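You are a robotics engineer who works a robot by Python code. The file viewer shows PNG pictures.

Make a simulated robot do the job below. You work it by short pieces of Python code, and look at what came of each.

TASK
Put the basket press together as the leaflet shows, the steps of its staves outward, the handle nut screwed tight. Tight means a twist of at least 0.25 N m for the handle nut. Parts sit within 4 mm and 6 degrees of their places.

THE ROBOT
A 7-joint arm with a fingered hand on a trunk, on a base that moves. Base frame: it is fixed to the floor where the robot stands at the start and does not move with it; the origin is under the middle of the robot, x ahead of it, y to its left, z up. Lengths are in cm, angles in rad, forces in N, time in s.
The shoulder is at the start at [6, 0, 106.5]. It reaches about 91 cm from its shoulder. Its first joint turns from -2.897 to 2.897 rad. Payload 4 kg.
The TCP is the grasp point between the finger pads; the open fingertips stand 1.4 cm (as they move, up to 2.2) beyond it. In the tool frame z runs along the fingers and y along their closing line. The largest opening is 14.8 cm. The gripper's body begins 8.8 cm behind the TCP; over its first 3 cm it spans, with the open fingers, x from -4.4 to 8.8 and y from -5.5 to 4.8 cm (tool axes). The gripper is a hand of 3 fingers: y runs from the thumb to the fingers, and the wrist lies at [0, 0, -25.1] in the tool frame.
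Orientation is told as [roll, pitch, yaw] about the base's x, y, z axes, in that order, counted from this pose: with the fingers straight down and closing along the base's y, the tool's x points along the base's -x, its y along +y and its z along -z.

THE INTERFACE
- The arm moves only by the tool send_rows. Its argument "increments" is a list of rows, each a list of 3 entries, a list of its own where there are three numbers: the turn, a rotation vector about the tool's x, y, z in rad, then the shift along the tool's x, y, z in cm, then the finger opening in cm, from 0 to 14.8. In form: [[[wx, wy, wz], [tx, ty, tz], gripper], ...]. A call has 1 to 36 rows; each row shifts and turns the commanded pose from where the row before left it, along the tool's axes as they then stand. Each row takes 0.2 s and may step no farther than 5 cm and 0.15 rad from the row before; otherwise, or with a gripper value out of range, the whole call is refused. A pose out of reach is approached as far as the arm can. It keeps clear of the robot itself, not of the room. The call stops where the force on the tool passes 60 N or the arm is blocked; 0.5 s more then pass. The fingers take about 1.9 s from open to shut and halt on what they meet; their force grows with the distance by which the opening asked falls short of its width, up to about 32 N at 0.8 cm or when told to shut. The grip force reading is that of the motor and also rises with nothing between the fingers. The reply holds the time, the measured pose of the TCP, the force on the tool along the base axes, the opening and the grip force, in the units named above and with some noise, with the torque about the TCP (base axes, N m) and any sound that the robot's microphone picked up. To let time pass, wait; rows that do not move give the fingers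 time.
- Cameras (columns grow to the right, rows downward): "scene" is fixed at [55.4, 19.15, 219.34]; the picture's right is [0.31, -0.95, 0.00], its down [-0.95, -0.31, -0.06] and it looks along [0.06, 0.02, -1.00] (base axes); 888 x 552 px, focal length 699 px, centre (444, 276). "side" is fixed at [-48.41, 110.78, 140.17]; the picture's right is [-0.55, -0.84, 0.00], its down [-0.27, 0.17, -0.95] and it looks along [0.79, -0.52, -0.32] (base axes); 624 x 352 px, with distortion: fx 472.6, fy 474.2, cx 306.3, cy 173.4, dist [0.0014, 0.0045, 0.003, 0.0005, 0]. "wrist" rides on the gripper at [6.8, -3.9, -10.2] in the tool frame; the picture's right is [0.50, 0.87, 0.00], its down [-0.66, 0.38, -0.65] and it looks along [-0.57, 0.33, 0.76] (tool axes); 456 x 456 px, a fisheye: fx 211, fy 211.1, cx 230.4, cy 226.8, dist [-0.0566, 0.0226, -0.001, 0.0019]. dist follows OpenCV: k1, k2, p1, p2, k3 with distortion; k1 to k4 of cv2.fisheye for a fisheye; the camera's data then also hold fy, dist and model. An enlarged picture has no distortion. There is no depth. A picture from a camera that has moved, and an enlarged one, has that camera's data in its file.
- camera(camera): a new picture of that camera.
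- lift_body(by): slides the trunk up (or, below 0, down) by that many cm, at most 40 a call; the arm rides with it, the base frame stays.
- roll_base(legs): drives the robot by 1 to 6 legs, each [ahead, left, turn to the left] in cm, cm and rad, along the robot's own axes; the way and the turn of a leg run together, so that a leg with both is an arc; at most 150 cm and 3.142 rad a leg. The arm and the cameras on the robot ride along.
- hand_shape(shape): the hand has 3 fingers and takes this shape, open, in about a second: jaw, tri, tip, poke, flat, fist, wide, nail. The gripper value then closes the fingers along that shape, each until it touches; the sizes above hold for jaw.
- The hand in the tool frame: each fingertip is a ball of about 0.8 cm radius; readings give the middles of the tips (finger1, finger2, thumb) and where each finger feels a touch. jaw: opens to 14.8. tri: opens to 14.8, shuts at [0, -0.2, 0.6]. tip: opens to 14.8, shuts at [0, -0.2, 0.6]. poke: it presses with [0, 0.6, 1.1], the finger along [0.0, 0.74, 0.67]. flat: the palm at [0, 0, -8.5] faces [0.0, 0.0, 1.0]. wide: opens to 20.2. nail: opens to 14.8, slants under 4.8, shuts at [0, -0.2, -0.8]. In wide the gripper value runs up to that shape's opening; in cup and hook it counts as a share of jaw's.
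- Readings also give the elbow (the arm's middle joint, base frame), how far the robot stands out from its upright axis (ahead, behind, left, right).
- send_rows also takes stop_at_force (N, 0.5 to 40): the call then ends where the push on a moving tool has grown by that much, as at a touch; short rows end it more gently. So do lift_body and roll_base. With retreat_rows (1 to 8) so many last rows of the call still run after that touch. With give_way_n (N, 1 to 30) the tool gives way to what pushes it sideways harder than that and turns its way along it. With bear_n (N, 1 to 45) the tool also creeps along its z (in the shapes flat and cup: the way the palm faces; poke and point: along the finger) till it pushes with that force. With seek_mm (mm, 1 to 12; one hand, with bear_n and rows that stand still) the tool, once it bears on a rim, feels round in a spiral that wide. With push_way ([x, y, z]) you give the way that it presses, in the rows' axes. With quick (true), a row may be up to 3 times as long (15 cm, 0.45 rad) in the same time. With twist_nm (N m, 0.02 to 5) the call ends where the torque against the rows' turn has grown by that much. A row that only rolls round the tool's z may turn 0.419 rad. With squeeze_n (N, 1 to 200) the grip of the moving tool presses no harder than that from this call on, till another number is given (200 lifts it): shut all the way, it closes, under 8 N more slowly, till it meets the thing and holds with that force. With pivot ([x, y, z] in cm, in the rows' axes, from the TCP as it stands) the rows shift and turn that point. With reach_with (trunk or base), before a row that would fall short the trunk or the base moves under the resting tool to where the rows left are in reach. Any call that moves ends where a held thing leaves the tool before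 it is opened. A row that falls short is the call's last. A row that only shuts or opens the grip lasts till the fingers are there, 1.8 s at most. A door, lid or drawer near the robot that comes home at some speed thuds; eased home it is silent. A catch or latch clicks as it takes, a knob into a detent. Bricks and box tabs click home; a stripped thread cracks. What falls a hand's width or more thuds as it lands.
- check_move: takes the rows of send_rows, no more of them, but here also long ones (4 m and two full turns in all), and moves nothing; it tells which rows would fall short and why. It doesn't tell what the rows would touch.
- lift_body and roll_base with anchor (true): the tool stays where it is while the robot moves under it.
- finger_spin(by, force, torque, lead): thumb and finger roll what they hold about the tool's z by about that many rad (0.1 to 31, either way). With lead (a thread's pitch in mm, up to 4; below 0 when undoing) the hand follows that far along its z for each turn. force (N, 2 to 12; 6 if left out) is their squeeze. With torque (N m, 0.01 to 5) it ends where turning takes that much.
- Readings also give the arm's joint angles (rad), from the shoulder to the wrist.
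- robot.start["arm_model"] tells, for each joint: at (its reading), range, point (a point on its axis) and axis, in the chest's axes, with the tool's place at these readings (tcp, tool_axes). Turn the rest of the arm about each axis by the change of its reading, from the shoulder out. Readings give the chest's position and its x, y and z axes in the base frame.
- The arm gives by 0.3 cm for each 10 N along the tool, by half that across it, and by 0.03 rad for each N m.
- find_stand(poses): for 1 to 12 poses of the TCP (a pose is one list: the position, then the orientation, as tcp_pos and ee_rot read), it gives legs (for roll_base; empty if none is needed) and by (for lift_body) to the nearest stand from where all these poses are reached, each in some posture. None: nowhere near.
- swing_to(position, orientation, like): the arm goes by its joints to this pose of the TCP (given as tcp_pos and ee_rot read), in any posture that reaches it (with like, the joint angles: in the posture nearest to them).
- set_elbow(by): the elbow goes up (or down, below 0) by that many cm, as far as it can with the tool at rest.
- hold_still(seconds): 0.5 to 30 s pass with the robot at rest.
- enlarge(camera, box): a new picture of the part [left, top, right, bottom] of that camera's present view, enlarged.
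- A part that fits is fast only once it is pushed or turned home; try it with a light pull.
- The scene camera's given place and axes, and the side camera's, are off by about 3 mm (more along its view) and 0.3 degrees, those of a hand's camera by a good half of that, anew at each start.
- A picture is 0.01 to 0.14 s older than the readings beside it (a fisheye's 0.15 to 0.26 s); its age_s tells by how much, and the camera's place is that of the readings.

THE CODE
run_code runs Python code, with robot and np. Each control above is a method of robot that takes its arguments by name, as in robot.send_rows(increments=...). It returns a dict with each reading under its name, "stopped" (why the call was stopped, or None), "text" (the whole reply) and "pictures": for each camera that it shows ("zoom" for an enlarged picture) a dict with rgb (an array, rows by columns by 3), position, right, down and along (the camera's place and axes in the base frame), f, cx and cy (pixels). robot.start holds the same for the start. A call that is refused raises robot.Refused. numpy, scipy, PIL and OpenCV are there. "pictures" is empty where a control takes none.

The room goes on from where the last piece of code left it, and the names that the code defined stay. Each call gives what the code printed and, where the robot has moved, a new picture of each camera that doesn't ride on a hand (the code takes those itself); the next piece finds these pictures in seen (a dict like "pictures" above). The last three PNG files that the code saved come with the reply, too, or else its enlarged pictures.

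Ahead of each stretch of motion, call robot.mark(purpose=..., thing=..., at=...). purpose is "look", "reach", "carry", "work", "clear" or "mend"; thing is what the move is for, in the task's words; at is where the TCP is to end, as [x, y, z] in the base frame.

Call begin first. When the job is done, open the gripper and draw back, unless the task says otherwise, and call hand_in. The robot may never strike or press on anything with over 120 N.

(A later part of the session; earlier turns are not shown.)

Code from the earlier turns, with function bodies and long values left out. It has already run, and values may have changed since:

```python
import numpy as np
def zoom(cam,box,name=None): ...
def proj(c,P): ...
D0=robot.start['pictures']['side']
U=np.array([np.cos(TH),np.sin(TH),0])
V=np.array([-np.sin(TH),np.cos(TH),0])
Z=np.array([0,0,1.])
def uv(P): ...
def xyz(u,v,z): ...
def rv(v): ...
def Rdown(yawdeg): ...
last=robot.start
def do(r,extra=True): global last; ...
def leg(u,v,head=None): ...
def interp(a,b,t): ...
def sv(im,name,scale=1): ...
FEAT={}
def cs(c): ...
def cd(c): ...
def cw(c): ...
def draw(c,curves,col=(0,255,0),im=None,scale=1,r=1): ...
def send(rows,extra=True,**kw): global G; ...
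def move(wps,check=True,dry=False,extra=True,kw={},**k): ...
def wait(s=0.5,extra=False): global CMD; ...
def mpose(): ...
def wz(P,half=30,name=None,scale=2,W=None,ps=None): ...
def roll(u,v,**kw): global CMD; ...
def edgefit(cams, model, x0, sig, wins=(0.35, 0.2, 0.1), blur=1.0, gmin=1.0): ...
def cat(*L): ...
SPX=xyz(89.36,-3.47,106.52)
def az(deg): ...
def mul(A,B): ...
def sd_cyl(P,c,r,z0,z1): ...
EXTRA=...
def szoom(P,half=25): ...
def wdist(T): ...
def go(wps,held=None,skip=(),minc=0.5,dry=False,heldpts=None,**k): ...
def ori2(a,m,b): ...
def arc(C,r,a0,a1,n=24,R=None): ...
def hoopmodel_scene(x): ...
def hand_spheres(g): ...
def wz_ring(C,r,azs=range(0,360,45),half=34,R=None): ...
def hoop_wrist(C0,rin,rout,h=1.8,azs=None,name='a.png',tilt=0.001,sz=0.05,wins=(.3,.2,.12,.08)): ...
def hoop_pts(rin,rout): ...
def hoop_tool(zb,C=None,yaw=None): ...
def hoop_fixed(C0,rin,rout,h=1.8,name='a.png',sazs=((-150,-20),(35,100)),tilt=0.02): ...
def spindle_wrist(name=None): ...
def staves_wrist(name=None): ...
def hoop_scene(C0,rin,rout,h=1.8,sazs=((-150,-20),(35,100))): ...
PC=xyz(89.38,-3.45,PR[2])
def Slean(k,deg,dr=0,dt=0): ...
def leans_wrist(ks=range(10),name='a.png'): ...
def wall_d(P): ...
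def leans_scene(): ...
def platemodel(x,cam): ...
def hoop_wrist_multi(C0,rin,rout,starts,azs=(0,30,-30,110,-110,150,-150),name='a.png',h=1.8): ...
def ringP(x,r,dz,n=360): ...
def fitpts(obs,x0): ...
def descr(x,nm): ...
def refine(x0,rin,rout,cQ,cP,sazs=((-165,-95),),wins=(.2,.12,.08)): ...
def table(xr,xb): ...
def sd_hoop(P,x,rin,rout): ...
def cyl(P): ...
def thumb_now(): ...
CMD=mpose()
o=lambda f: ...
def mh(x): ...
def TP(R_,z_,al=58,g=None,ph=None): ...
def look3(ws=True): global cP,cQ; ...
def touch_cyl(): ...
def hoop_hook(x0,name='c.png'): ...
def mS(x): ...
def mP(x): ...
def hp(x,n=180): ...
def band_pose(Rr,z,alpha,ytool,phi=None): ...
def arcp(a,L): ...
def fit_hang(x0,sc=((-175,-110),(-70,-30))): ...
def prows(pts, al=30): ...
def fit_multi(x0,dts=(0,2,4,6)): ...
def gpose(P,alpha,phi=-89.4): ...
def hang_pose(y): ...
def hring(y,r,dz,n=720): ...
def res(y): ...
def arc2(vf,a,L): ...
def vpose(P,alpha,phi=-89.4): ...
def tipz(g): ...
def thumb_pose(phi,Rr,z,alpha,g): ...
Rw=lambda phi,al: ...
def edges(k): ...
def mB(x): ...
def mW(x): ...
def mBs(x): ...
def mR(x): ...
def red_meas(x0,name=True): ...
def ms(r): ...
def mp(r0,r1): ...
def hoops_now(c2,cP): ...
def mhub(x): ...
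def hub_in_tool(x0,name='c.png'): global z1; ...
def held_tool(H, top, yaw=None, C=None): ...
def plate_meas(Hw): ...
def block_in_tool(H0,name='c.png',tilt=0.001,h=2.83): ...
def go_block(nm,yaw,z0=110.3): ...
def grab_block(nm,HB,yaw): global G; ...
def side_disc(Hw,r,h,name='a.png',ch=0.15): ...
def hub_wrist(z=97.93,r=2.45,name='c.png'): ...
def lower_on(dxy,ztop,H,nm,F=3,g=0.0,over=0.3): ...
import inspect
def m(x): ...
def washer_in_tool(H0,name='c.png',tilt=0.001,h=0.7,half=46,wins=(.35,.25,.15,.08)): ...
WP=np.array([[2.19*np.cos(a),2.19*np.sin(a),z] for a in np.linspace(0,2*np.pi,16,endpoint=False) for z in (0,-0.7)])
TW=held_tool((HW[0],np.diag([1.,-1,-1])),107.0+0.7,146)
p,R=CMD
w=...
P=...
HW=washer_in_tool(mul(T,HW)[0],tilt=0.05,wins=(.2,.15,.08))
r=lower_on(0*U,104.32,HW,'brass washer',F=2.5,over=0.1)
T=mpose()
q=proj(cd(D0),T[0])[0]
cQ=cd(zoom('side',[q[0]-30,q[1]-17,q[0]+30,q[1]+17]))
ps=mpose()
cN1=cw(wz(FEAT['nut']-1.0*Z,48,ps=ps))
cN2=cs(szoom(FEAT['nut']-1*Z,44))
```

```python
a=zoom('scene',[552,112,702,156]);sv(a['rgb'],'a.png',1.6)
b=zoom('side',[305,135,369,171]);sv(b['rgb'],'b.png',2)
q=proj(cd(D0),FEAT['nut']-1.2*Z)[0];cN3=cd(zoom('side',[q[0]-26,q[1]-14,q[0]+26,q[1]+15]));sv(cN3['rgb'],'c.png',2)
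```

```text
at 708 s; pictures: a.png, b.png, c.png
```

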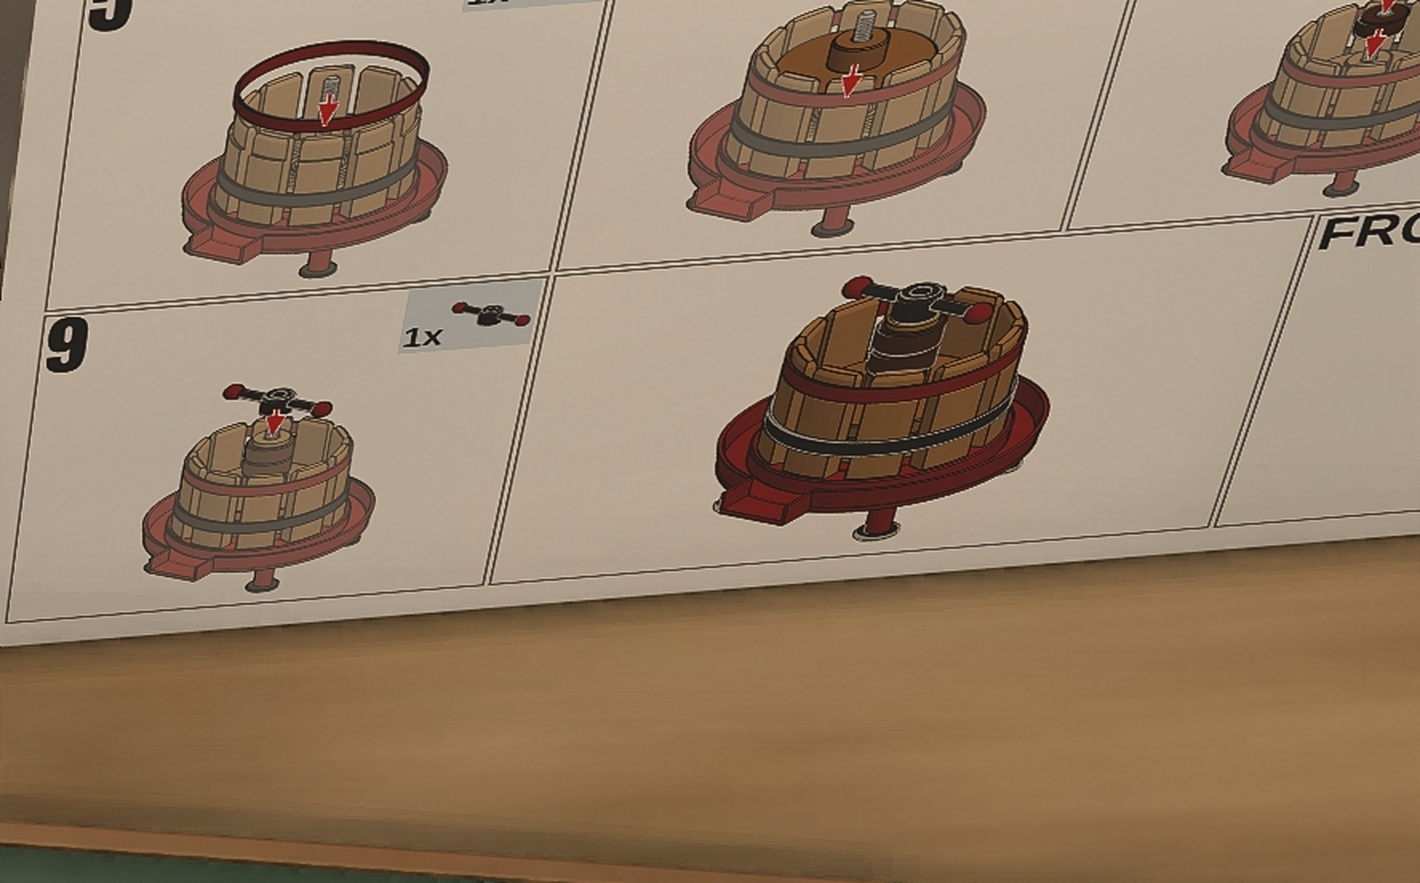

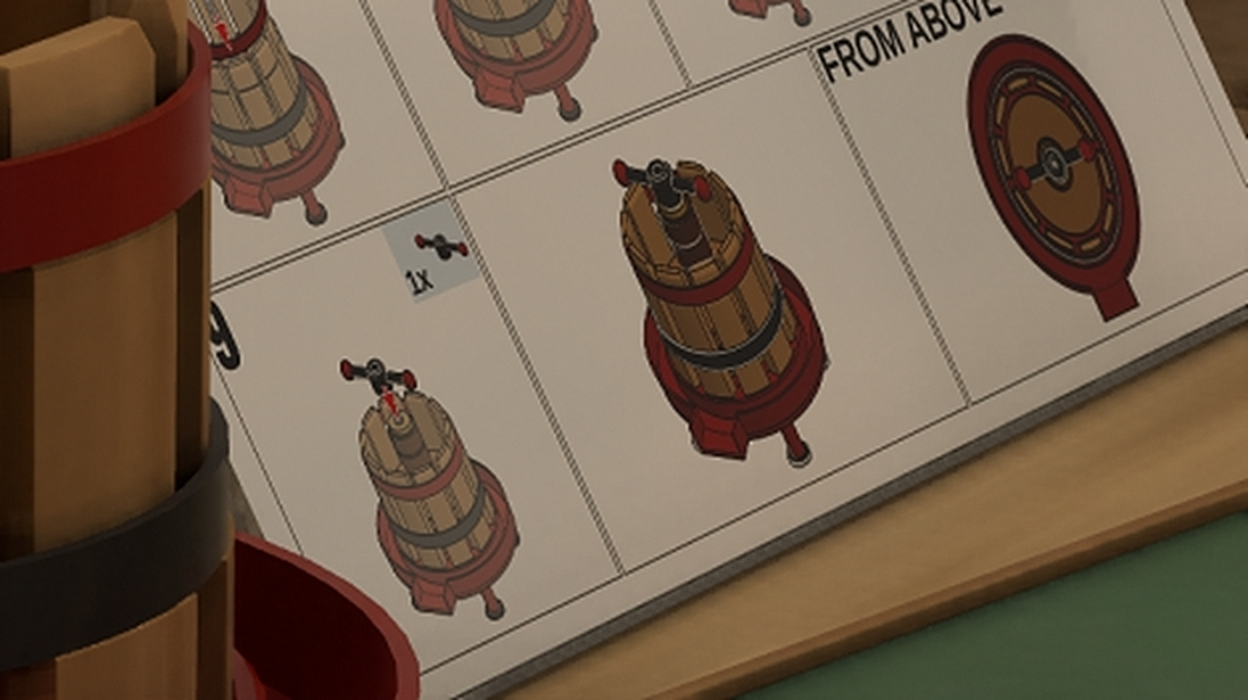

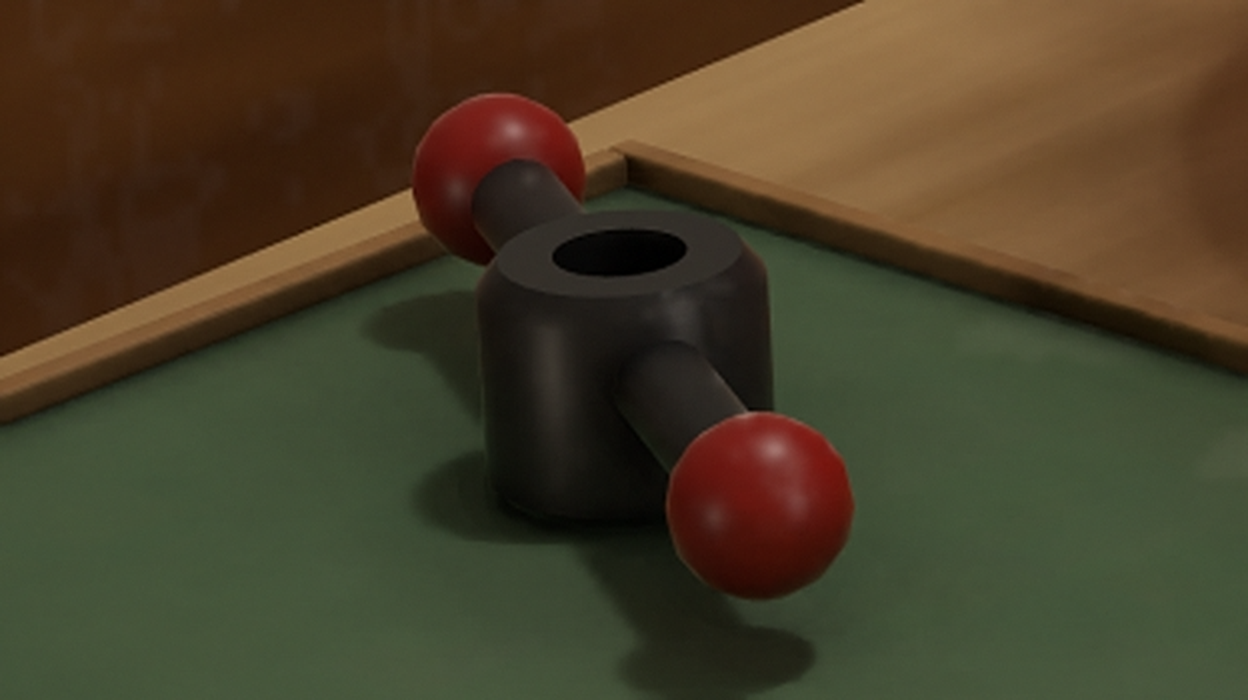

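```python
def sph(C,r,cam,a0=0,a1=350,n=24):
    d=C-cam;L=np.linalg.norm(d);d=d/L;e1=np.cross(d,Z);e1/=np.linalg.norm(e1);e2=np.cross(d,e1);a=np.radians(np.linspace(a0,a1,n))
    rr=r*np.sqrt(1-(r/L)**2);c=C-d*r*r/L
    return c+rr*(np.outer(np.cos(a),e1)+np.outer(np.sin(a),e2)),-np.outer(np.sin(a),e1)+np.outer(np.cos(a),e2)
def barl(C,b,r,cam,s0,s1,n=6):
    out=[]
    for s in np.linspace(s0,s1,n):
        c=C+s*b;e=np.cross(c-cam,b);e/=np.linalg.norm(e);out+=[c+r*e,c-r*e]
    return np.array(out),np.tile(b,(len(out),1))
N0=FEAT['nut']
for c,nm in ((cN2,'b.png'),(cN3,'a.png')):
    cam=c['position']
    def m(x):
        N=x[:3];b=az(np.degrees(x[3]));ri,rt,db,Lb,rb,rbar=x[4:10];C=N-db*Z
        return cat(arc(N,ri,0,350,24),arc(N,rt,0,350,24),sph(C+Lb*b,rb,cam),sph(C-Lb*b,rb,cam),barl(C,b,rbar,cam,-4.8,-2.6))
    x,e,n=edgefit([c],m,np.r_[N0,np.radians(-31),.82,1.5,1.17,6.42,1.1,.58],[.2,.2,.02,.05,.1,.1,.1,.1,.1,.1],wins=(.2,.12,.08))
    print(uv(x[:3]),np.degrees(x[3]).round(1),x[4:].round(2),e,n);sv(draw(c,[m(x)[0]]),nm,1.5)
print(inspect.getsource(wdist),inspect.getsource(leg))
sh=np.array(last['chest position'])
for v in (10,12,14,16):
    dv=(v-uv(sh)[1])*V
    print(v,wdist((xyz(97.6,21.31,85.3)-dv,Rdown(269))),wdist((xyz(89.4,-3.46,110.5)-dv,Rdown(20))))
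```

```text
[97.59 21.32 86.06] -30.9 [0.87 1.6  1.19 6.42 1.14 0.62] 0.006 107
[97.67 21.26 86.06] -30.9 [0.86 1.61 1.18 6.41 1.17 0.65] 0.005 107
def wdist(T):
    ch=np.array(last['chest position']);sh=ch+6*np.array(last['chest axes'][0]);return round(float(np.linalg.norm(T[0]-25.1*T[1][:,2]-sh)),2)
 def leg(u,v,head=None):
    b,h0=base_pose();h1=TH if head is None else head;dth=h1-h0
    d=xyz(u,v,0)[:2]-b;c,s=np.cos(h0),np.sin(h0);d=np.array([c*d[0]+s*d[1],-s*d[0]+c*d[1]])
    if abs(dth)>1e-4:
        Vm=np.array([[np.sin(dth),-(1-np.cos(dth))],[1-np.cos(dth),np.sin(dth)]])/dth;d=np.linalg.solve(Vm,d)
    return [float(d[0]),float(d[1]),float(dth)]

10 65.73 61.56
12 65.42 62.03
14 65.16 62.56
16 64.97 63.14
at 708 s; pictures: b.png, a.png
```

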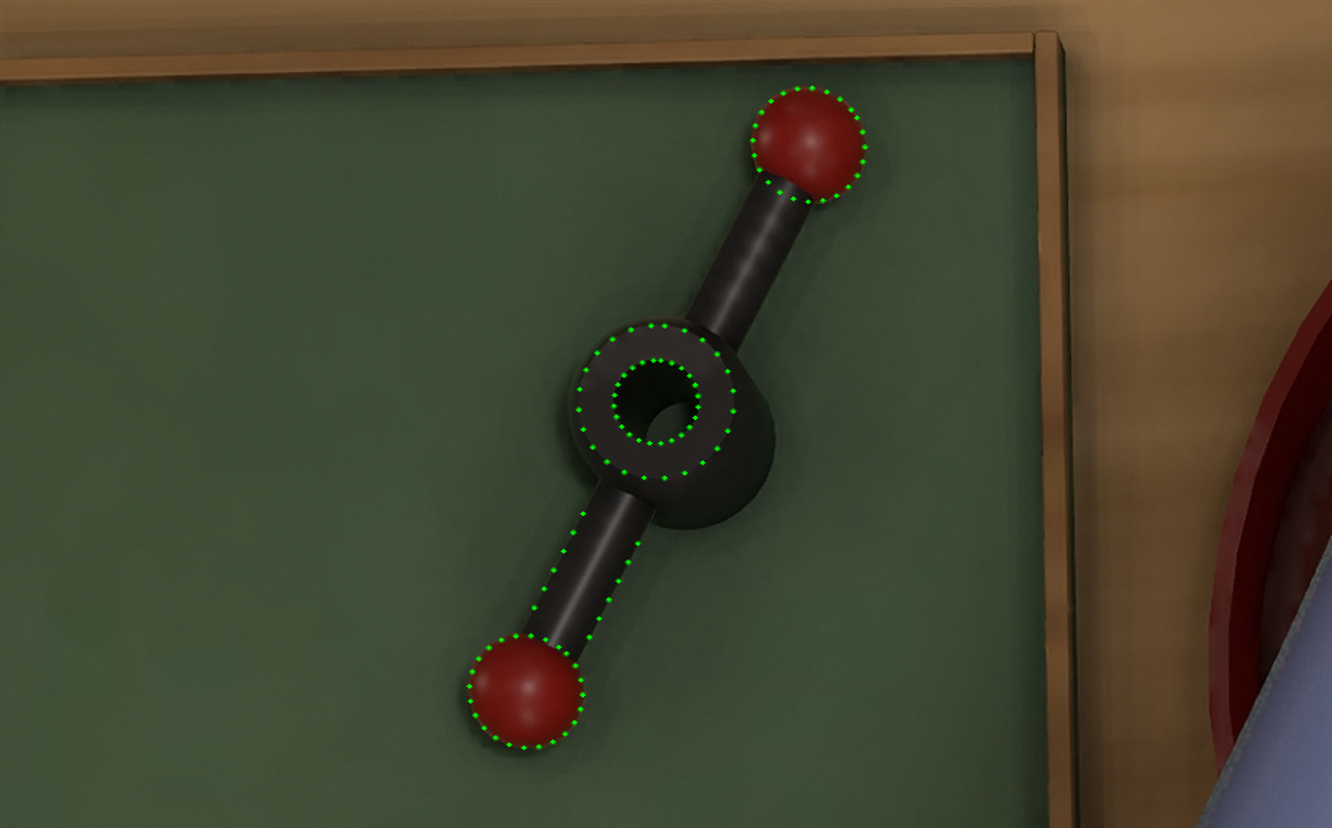

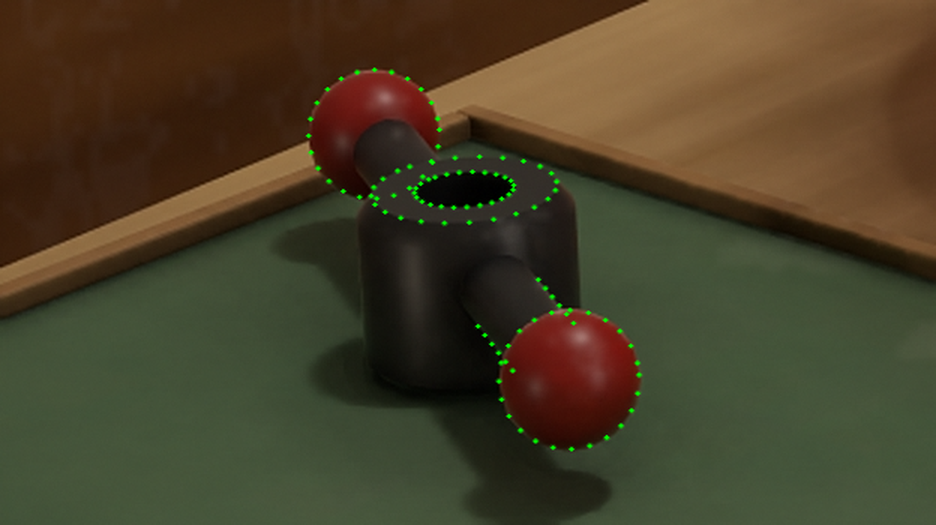

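```python
robot.mark(purpose='clear',thing='brass washer',at=[float(a) for a in np.r_[CMD[0][:2],110.0]])
r=send([[[0,0,0],[0,0,0],5.2]]);print(last['fingertips'],last.get('touch'))
assert last['gripper_width']>4.7
p,R=CMD
r=move([(np.r_[p[:2],110.0],R,6.5)],speed=0.8)
T=mpose();HWs=washer_in_tool(np.r_[SPX[:2],104.32],tilt=0.03,half=30)
EXTRA['blk']=lambda P: np.minimum(sd_cyl(P,PC,2.8,97.9,103.62),sd_cyl(P,PC,2.2,103.6,104.33))
robot.mark(purpose='reach',thing='handle nut',at=[float(a) for a in xyz(97.6,21.31,85.4)])
r=do(robot.hand_shape(shape='jaw'));G=14.8
r=roll(26.9,15)
print(wdist((xyz(97.6,21.31,85.3),Rdown(269))))
```

```text
t 708.9 | uv [ 89.28  -3.45 104.11] rot [-0.003, 0.002, 2.936] F [0.8, -0.2, 0.5] T [-0.02, -0.02, 0.0] w 4.98 gf 0.1 
  tips [[2.91, 1.78, -0.59], [-2.89, 1.71, -0.61], [-0.04, -3.37, -0.63]] q [-0.545, 0.969, -1.079, 1.232, 0.831, 1.389, 1.712] chest [ 27.01  -3.79 114.93] head 0.22
  >> mean force : [0.21, 0.28, 0.51]
   at [ 89.31  -3.43 104.18] meas-cmd [-0.    0.01 -0.03] [ 1.  1. -0.] mrad
[[2.91, 1.78, -0.59], [-2.89, 1.71, -0.61], [-0.04, -3.37, -0.63]] None
t 710.1 | uv [ 89.38  -3.26 109.93] rot [0.0, 0.002, 2.935] F [-0.2, -0.3, 0.0] T [0.01, 0.01, -0.02] w 6.32 gf 0.0 
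  tips [[3.47, 2.14, 0.21], [-3.52, 2.02, 0.25], [0.09, -4.01, 0.23]] q [-0.52, 0.911, -1.096, 1.122, 0.78, 1.508, 1.759] chest [ 27.01  -3.79 114.93] head 0.22
   at [ 89.38  -3.35 109.87] meas-cmd [ 0.06  0.08 -0.13] [-2.  1. -1.] mrad
washer top in tool [-0.22  0.33  5.78] axis in tool [ 0.31 -0.06 -0.95] 0.026 78 world [ 89.02  -3.51 104.09]
t 711.0 | uv [ 89.38  -3.25 109.91] rot [0.003, 0.003, 2.939] F [0.4, -0.1, -0.5] T [-0.01, 0.0, 0.0] w 14.12 gf 0.0 
  tips [[7.06, 4.1, 0.64], [-7.01, 4.01, 0.58], [-0.02, -8.1, 0.56]] q [-0.518, 0.911, -1.096, 1.122, 0.78, 1.508, 1.759] chest [ 27.01  -3.79 114.93] head 0.22
t 713.0 | uv [ 89.47  14.89 109.79] rot [-0.002, 0.001, 2.925] F [1.1, 0.5, -0.3] T [0.03, -0.03, 0.02] w 14.73 gf 0.1 
  tips [[7.06, 4.1, 0.64], [-7.1, 4.09, 0.56], [0.04, -8.22, 0.58]] q [-0.518, 0.911, -1.096, 1.122, 0.78, 1.508, 1.759] chest [ 26.91  15.26 114.92] head -0.39
65.14
at 713 s; pictures: scene, side, c.png
```

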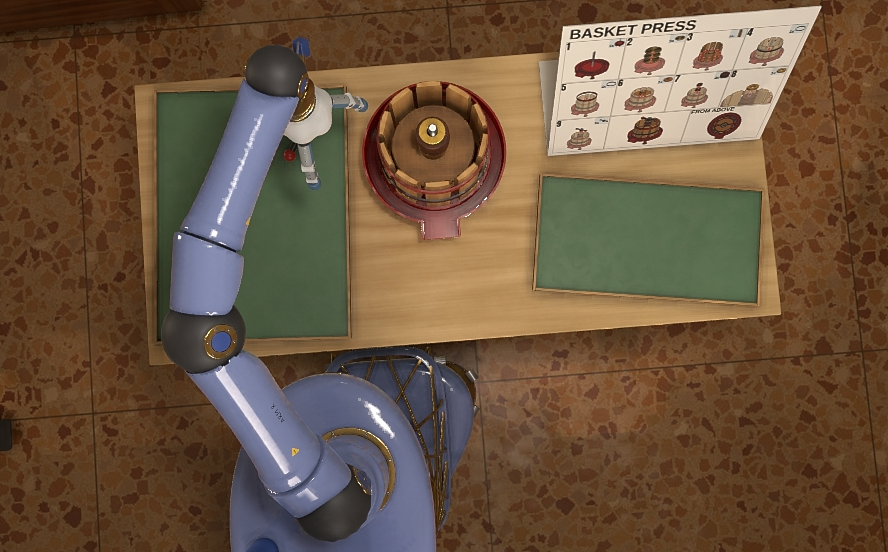

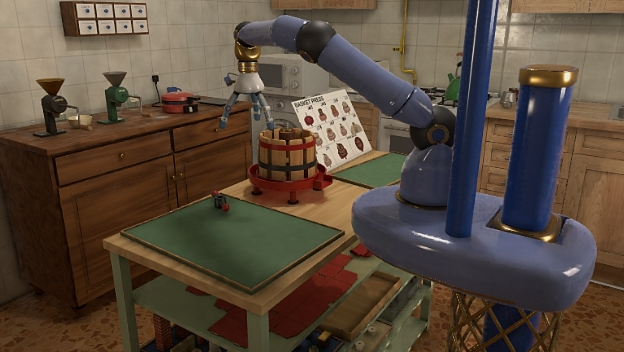

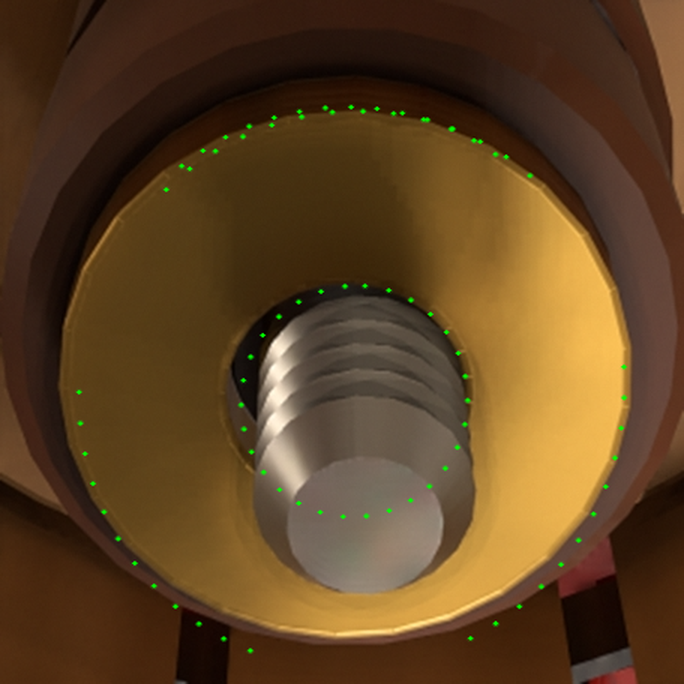

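```python
N0=xyz(97.62,21.3,86.06);BAZ=-30.9
def sd_nut(P,N,baz):
    b=az(baz);C=N-1.19*Z;s=np.clip((P-C)@b,-6.42,6.42)
    d=np.linalg.norm(P-C-np.outer(s,b),axis=1)-0.63
    for k in (1,-1): d=np.minimum(d,np.linalg.norm(P-C-k*6.42*b,axis=1)-1.15)
    return np.minimum(d,sd_cyl(P,N,1.9,N[2]-3.2,N[2]))
EXTRA['nut']=lambda P: sd_nut(P,N0,BAZ)
YN=269.1;RN=Rdown(YN);Pn=np.r_[N0[:2],85.45]
w=[(Pn+7.5*Z,RN,7.0,0.3),(Pn,RN,6.6)]
robot.mark(purpose='reach',thing='handle nut',at=[float(a) for a in Pn])
r=go(w,speed=1.0,end_ease=4,minc=0.3);wait(0.5)
def nut_in_tool(N,baz,name='c.png',tilt=0.001,wins=(.3,.2,.12,.08)):
    ps=mpose();c=cw(wz(N-1.0*Z,130,ps=ps));c2=cw(wz(N,40,ps=ps));cam=c['position']
    def m(x):
        R=rv(np.r_[x[4:6],0]);N=x[:3];b=R@az(np.degrees(x[3]));C=N-1.19*R[:,2]
        return cat(arc(N,0.86,0,350,24,R),arc(N,1.6,0,350,24,R),sph(C+6.42*b,1.15,cam),sph(C-6.42*b,1.15,cam))
    x,e,n=edgefit([c,c2],m,np.r_[N,np.radians(baz),0,0],[.5,.5,.4,.05,tilt,tilt],wins=wins)
    sv(draw(c,[m(x)[0]]),name,2);sv(draw(c2,[m(x)[0]]),'b.png',1.5)
    R=rv(np.r_[x[4:6],0]);b=R@az(np.degrees(x[3]));Rw_=np.c_[b,np.cross(R[:,2],b),R[:,2]]
    Rl=ps[1].T@Rw_;pl=ps[1].T@(x[:3]-ps[0]);print('nut top in tool',pl,'axis',Rl[:,2].round(3),'bar',np.degrees(np.arctan2(Rl[1,0],Rl[0,0])).round(1),e,n,'world',uv(x[:3]),np.degrees(x[3]).round(1))
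    return (pl,Rl)
HN=nut_in_tool(N0,BAZ)
```

```text
21 rows; near: {'hand-nut': (0.6, 1.0), 'hand-trayL': (1.23, 1.0)}
t 717.7 | uv [97.53 21.28 85.5 ] rot [-0.003, -0.005, -1.193] F [-0.4, 0.6, 0.5] T [-0.03, 0.0, -0.01] w 6.62 gf 0.0 
  tips [[3.45, 2.13, 0.46], [-3.5, 2.03, 0.49], [0.0, -4.25, 0.58]] q [-0.269, 1.375, -0.569, 0.634, 0.592, 1.232, -0.07] chest [ 27.09  15.26 114.97] head -0.39
   at [97.56 21.33 85.49] meas-cmd [-0.06  0.03  0.04] [-4.  2.  2.] mrad
t 718.2 | uv [97.54 21.25 85.49] rot [-0.003, -0.005, -1.193] F [-0.7, 0.1, 0.4] T [0.01, 0.0, 0.0] w 6.62 gf 0.0 
  >> mean force : [-0.35, -0.01, -0.01]
nut top in tool [-0.04  0.14 -0.54] axis [-0.01 -0.   -1.  ] bar 120.2 0.009 145 world [97.72 21.26 86.02] -31.0
at 718 s; pictures: scene, side, c.png, b.png
```

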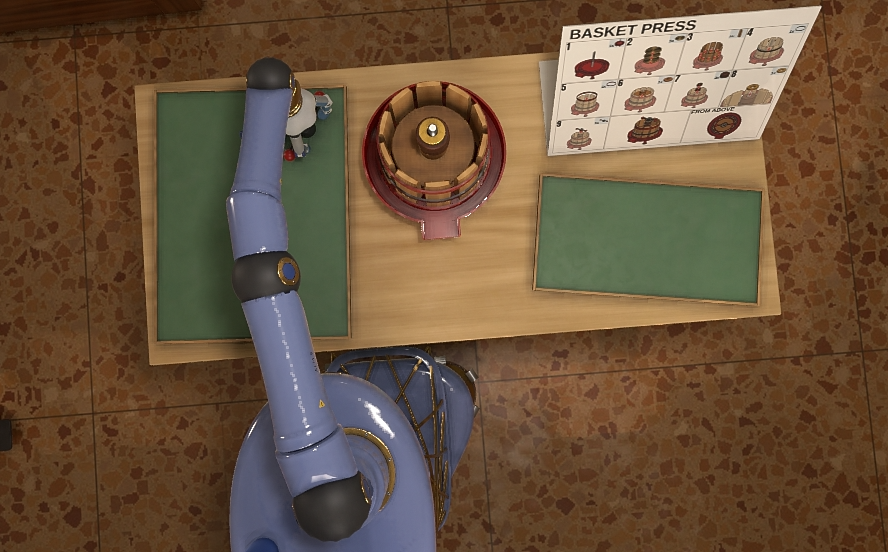

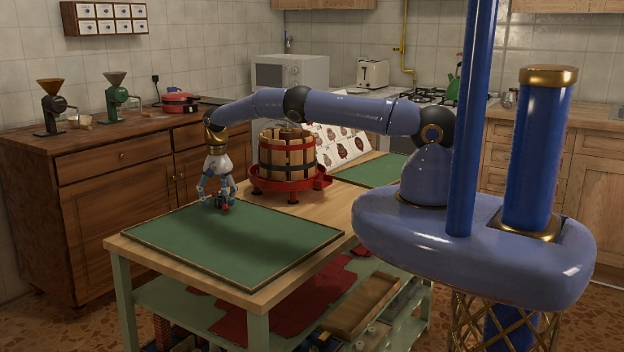

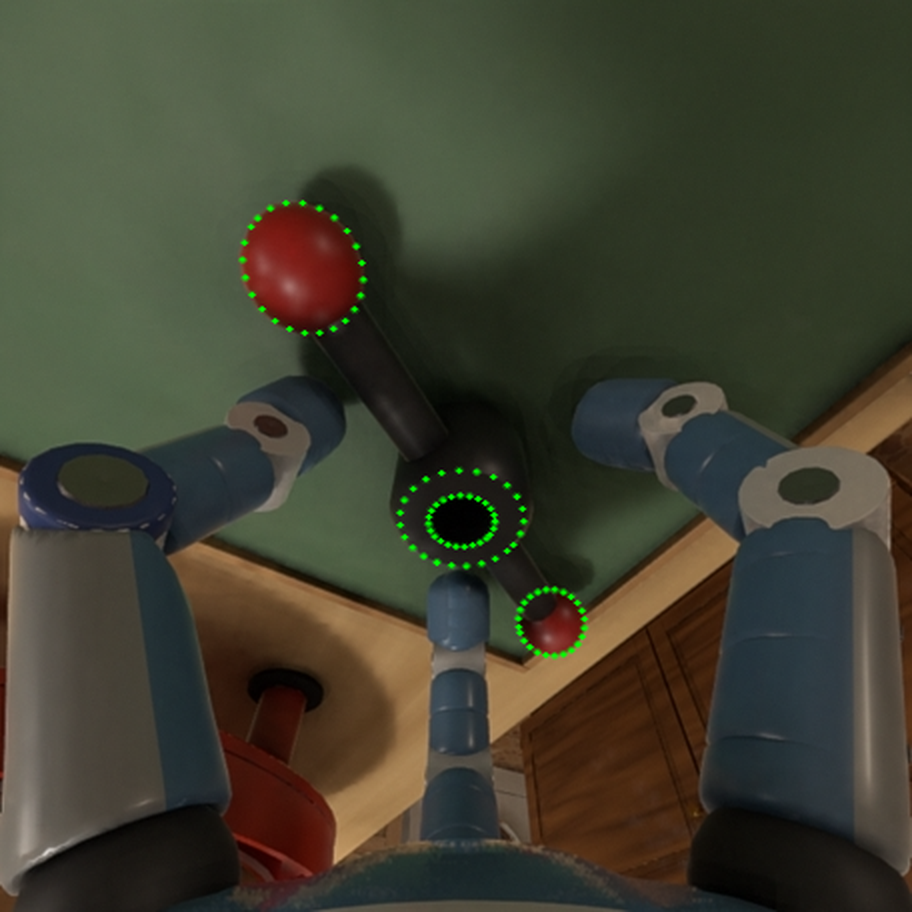

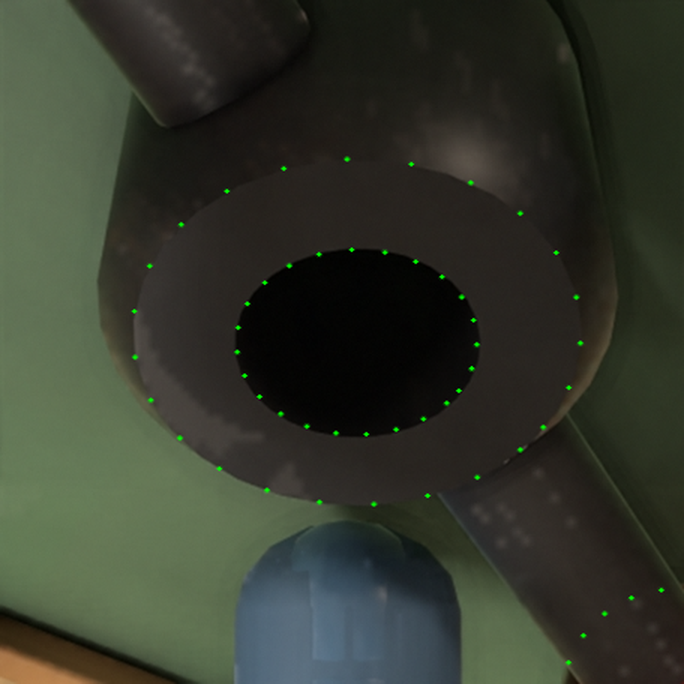

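```python
d=np.array([-0.04,0.09,0.25])
rows=[[[0,0,0],(d*.6).tolist(),5.6],[[0,0,0],(d*.4).tolist(),4.7],[[0,0,0],[0,0,0],4.3],[[0,0,0],[0,0,0],0.0]]
r=send(rows,squeeze_n=11);print(last['fingertips'],last.get('touch'),last['gripper_width'],last['grip_force'])
HN=nut_in_tool(xyz(97.72,21.26,86.02),-31,tilt=0.02)
```

```text
t 720.3 | uv [97.69 21.28 85.15] rot [-0.002, -0.004, -1.193] F [0.3, -1.7, -0.1] T [0.01, -0.02, 0.02] w 3.08 gf 7.5 
  tips [[2.15, 1.28, 0.67], [-2.07, 1.12, 0.61], [0.01, -2.29, 0.68]] q [-0.26, 1.393, -0.569, 0.604, 0.592, 1.239, -0.063] chest [ 27.1   15.25 114.97] head -0.39
  >> mean force : [-0.29, -0.73, 0.27]
  >> touch : [[1.71, 1.01, 0.62], [-1.59, 0.81, 0.58], [-0.01, -1.86, 0.58]]
   at [97.68 21.31 85.14] meas-cmd [ 0.    0.04 -0.08] [-1. -0.  1.] mrad
[[2.15, 1.28, 0.67], [-2.07, 1.12, 0.61], [0.01, -2.29, 0.68]] [[1.71, 1.01, 0.62], [-1.59, 0.81, 0.58], [-0.01, -1.86, 0.58]] 3.08 7.5
nut top in tool [ 0.14  0.08 -0.91] axis [-0.  0. -1.] bar 120.4 0.008 146 world [97.77 21.45 86.05] -31.2
at 720 s; pictures: scene, side, c.png, b.png
```

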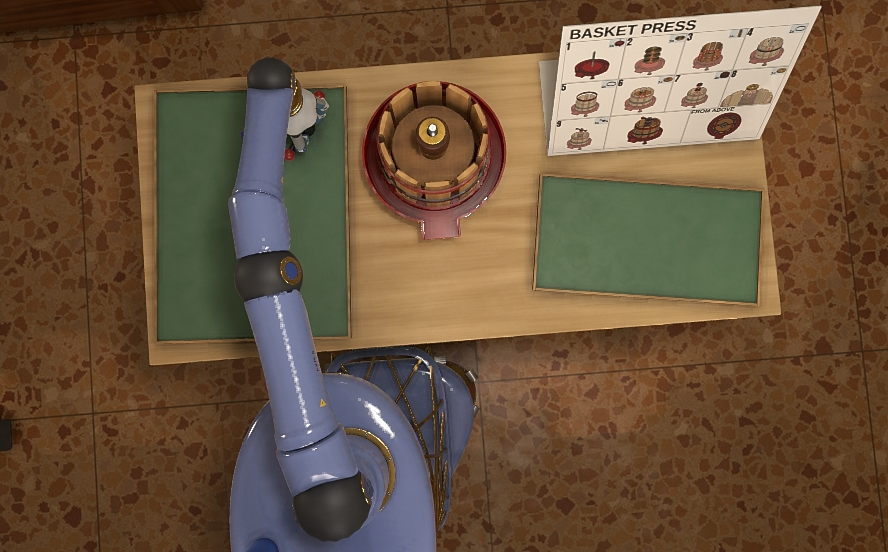

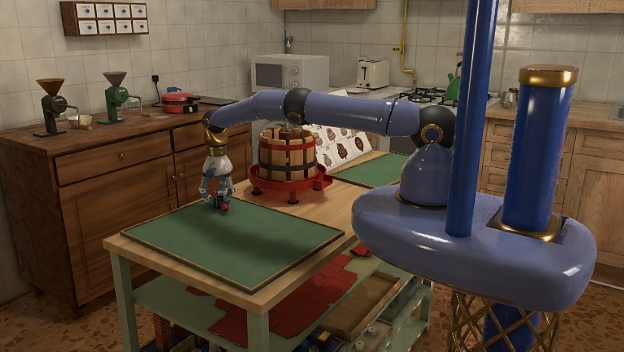

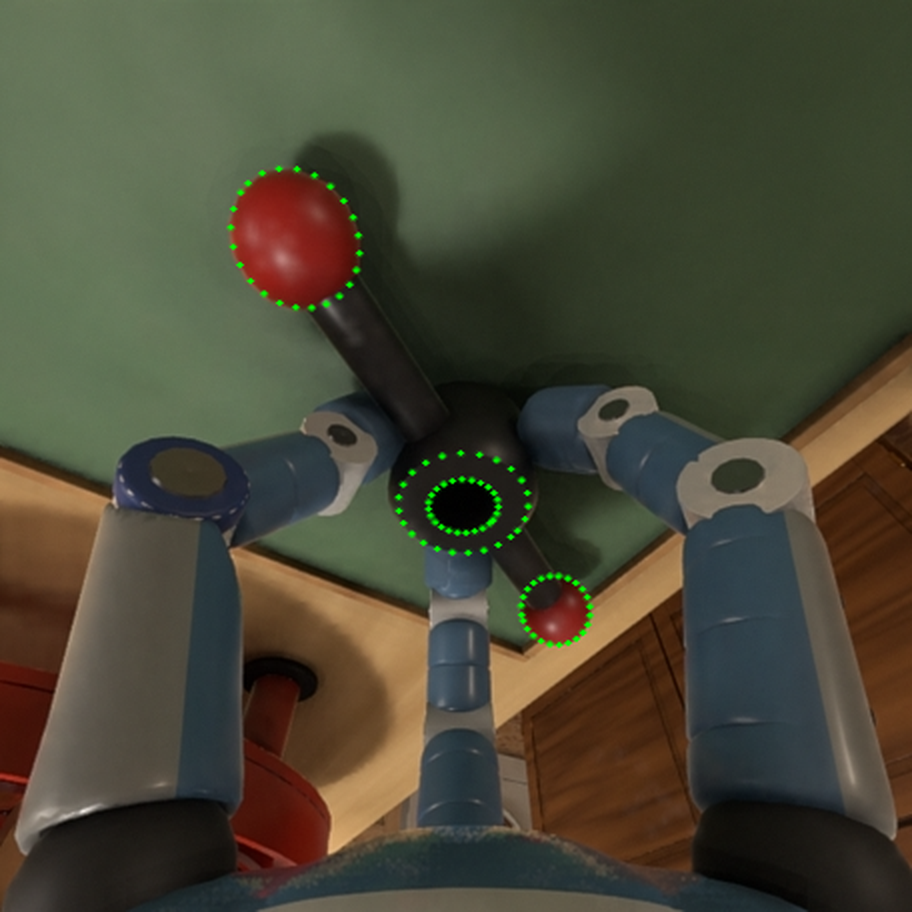

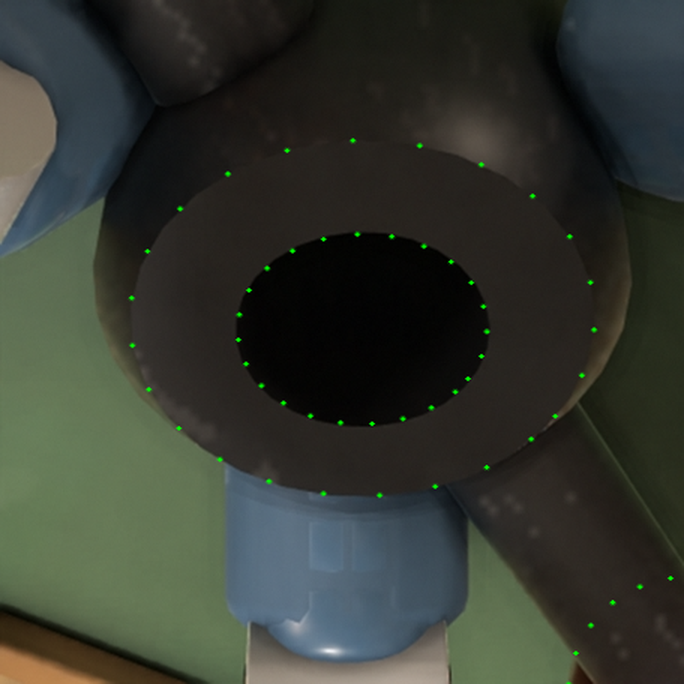

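```python
NP=np.array([[r*np.cos(a),r*np.sin(a),z] for a in np.linspace(0,2*np.pi,12,endpoint=False) for r,z in ((1.9,-3.2),(0.8,-3.2),(1.9,0))]+[[k*6.42+1.15*d[0],1.15*d[1],-1.19+1.15*d[2]] for k in (1,-1) for d in ((1,0,0),(-1,0,0),(0,1,0),(0,-1,0),(0,0,-1))])
EXTRA.pop('nut',None)
def nut_plan(yaw):
    TN=held_tool(HN,107.1+3.2,yaw);p,R=CMD;Ri=lambda t:interp((p,R,0),(p,TN[1],0),t)[1]
    return TN,[(p+6*Z,Ri(0.08),0.0,0.45),(0.6*np.r_[p[:2],0]+0.4*np.r_[TN[0][:2],0]+109.5*Z,Ri(0.6),0.0,0.45),(TN[0]+1.6*Z+2.6*V+0.9*U,Ri(0.96),0.0,0.45),(TN[0],TN[1],0.0)]
for yaw in (380,395,410):
    TN,w=nut_plan(yaw);G=3.1
    try: P=go([(a[0],a[1],3.1)+tuple(a[3:]) for a in w],held=HN,heldpts=NP,speed=0.9,end_ease=3,dry=True)
    except Exception as e: print(yaw,e)
    G=0.0
print([uv(a[0]).round(1).tolist() for a in P][::2])
```

```text
19 rows; near: {'held-table': (1.23, 0.01), 'hand-trayL': (1.25, 0.01), 'held-trayL': (0.31, 0.01), 'held-spindle': (0.65, 1.0)}
ok 19 rows
21 rows; near: {'held-table': (1.24, 0.01), 'hand-trayL': (1.26, 0.01), 'held-trayL': (0.32, 0.01), 'held-spindle': (0.65, 1.0)}
ok 21 rows
23 rows; near: {'held-table': (1.22, 0.01), 'hand-trayL': (1.24, 0.01), 'held-trayL': (0.3, 0.01), 'held-spindle': (0.65, 1.0)}
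ok 23 rows
[[97.7, 21.3, 85.2], [97.7, 21.3, 89.2], [97.2, 20.0, 93.6], [96.6, 18.1, 97.0], [96.0, 16.3, 100.4], [95.4, 14.4, 103.6], [94.7, 12.2, 106.4], [93.9, 9.8, 108.6], [93.0, 7.0, 109.9], [92.0, 3.8, 110.4], [90.9, 0.5, 110.8], [89.8, -2.7, 109.8]]
at 720 s; pictures: scene, side
```

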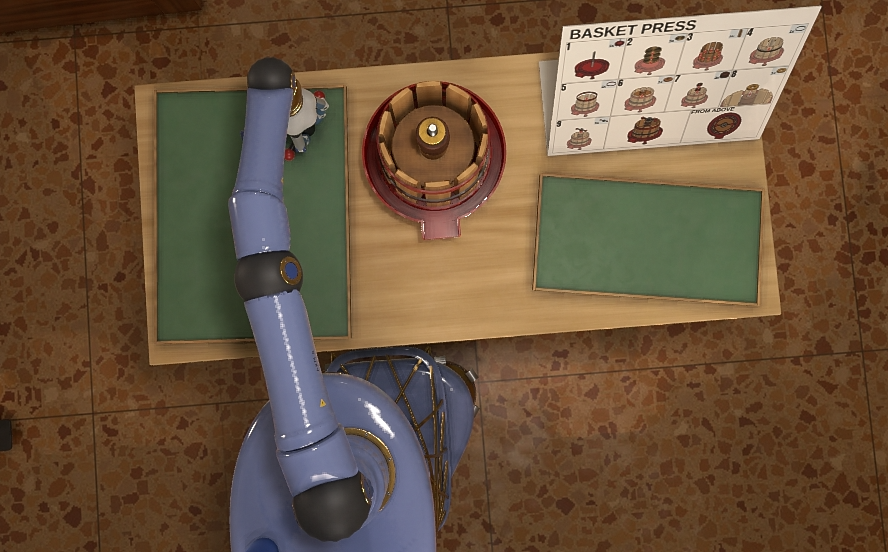

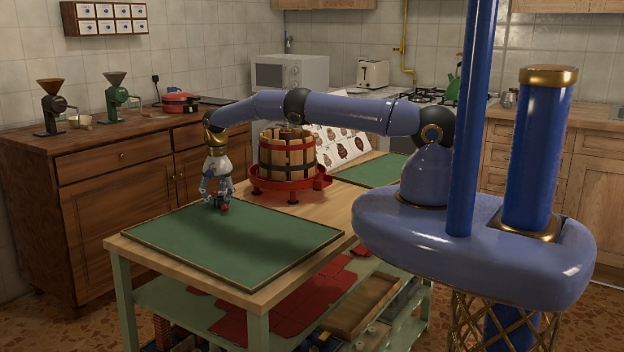

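```python
TN,w=nut_plan(385)
robot.mark(purpose='carry',thing='handle nut',at=[float(a) for a in TN[0]])
r=move(w,speed=0.9,ease=3,end_ease=3);wait(0.6);print(last['fingertips'],last.get('touch'),last['gripper_width'],last['grip_force'])
def nut_now(H,**k):
    Nw=mul(mpose(),H);b=uv(Nw[1][:,0]);return nut_in_tool(Nw[0],np.degrees(np.arctan2(b[1],b[0])),**k)
HN=nut_now(HN,tilt=0.03)
def nut_side(Nw,name='a.png',cen=None):
    b=uv(Nw[1][:,0]);x0=np.r_[Nw[0],np.arctan2(b[1],b[0]),np.cross(Z,Nw[1][:,2])[:2]]
    q=proj(cd(D0),Nw[0]-2.5*Z if cen is None else cen)[0];c=cd(zoom('side',[q[0]-30,q[1]-17,q[0]+30,q[1]+17]));cam=c['position']
    def m(x):
        R=rv(np.r_[x[4:6],0]);N=x[:3];b=R@az(np.degrees(x[3]));C=N-1.19*R[:,2]
        return cat(arc(N,0.86,0,350,24,R),arc(N,1.6,0,350,24,R),sph(C+6.42*b,1.15,cam),sph(C-6.42*b,1.15,cam))
    x,e,n=edgefit([c],m,x0,[.15,.15,.3,.03,.015,.015],wins=(.25,.15,.1,.06))
    print('side: top-SPX',uv(x[:3]-SPX),'baz',np.degrees(x[3]).round(1),'tilt',np.degrees(uv(np.r_[x[4:],0]))[:2].round(2),e,'| wrist',uv(x0[:3]-SPX),np.degrees(uv(np.r_[x0[4:],0]))[:2].round(2))
    sv(draw(c,[m(x)[0]]),name,2);return x
xs=nut_side(mul(mpose(),HN))
```

```text
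t 724.8 | uv [ 89.43  -3.48 109.3 ] rot [0.005, -0.002, 0.828] F [-0.2, 1.3, -4.5] T [-0.01, -0.01, 0.02] w 2.97 gf 11.2 
  tips [[2.15, 1.28, 0.67], [-2.07, 1.12, 0.61], [0.01, -2.29, 0.68]] q [0.147, 0.84, -0.384, 0.895, 0.29, 1.452, -2.459] chest [ 26.95  15.16 114.87] head -0.39
  >> touch : [[1.76, 0.93, 0.62], [-1.55, 0.85, 0.64], [-0.02, -1.81, 0.63]]
   at [ 89.5   -3.46 109.26] meas-cmd [-0.07  0.01 -0.13] [ 1.  2. -1.] mrad
t 725.4 | uv [ 89.43  -3.47 109.32] rot [0.006, -0.001, 0.824] F [0.0, 0.3, -3.5] T [-0.01, 0.03, -0.02] w 2.97 gf 11.3 
  >> mean force : [0.07, -0.1, -2.93]
  >> touch : [[1.7, 0.95, 0.63], [-1.54, 0.97, 0.56], [0.02, -1.84, 0.58]]
[[2.2, 1.11, 0.62], [-2.07, 1.12, 0.61], [0.01, -2.29, 0.68]] [[1.7, 0.95, 0.63], [-1.54, 0.97, 0.56], [0.02, -1.84, 0.58]] 2.97 11.3
nut top in tool [ 0.17  0.08 -0.86] axis [ 0.01  0.02 -1.  ] bar 120.2 0.008 145 world [ 89.32  -3.45 110.14] 84.6
side: top-SPX [-0.05  0.05  3.85] baz 85.1 tilt [ 0.62 -1.35] 0.005 | wrist [-0.09  0.01  3.74] [-0.16 -1.17]
at 725 s; pictures: scene, side, c.png, b.png, a.png
```

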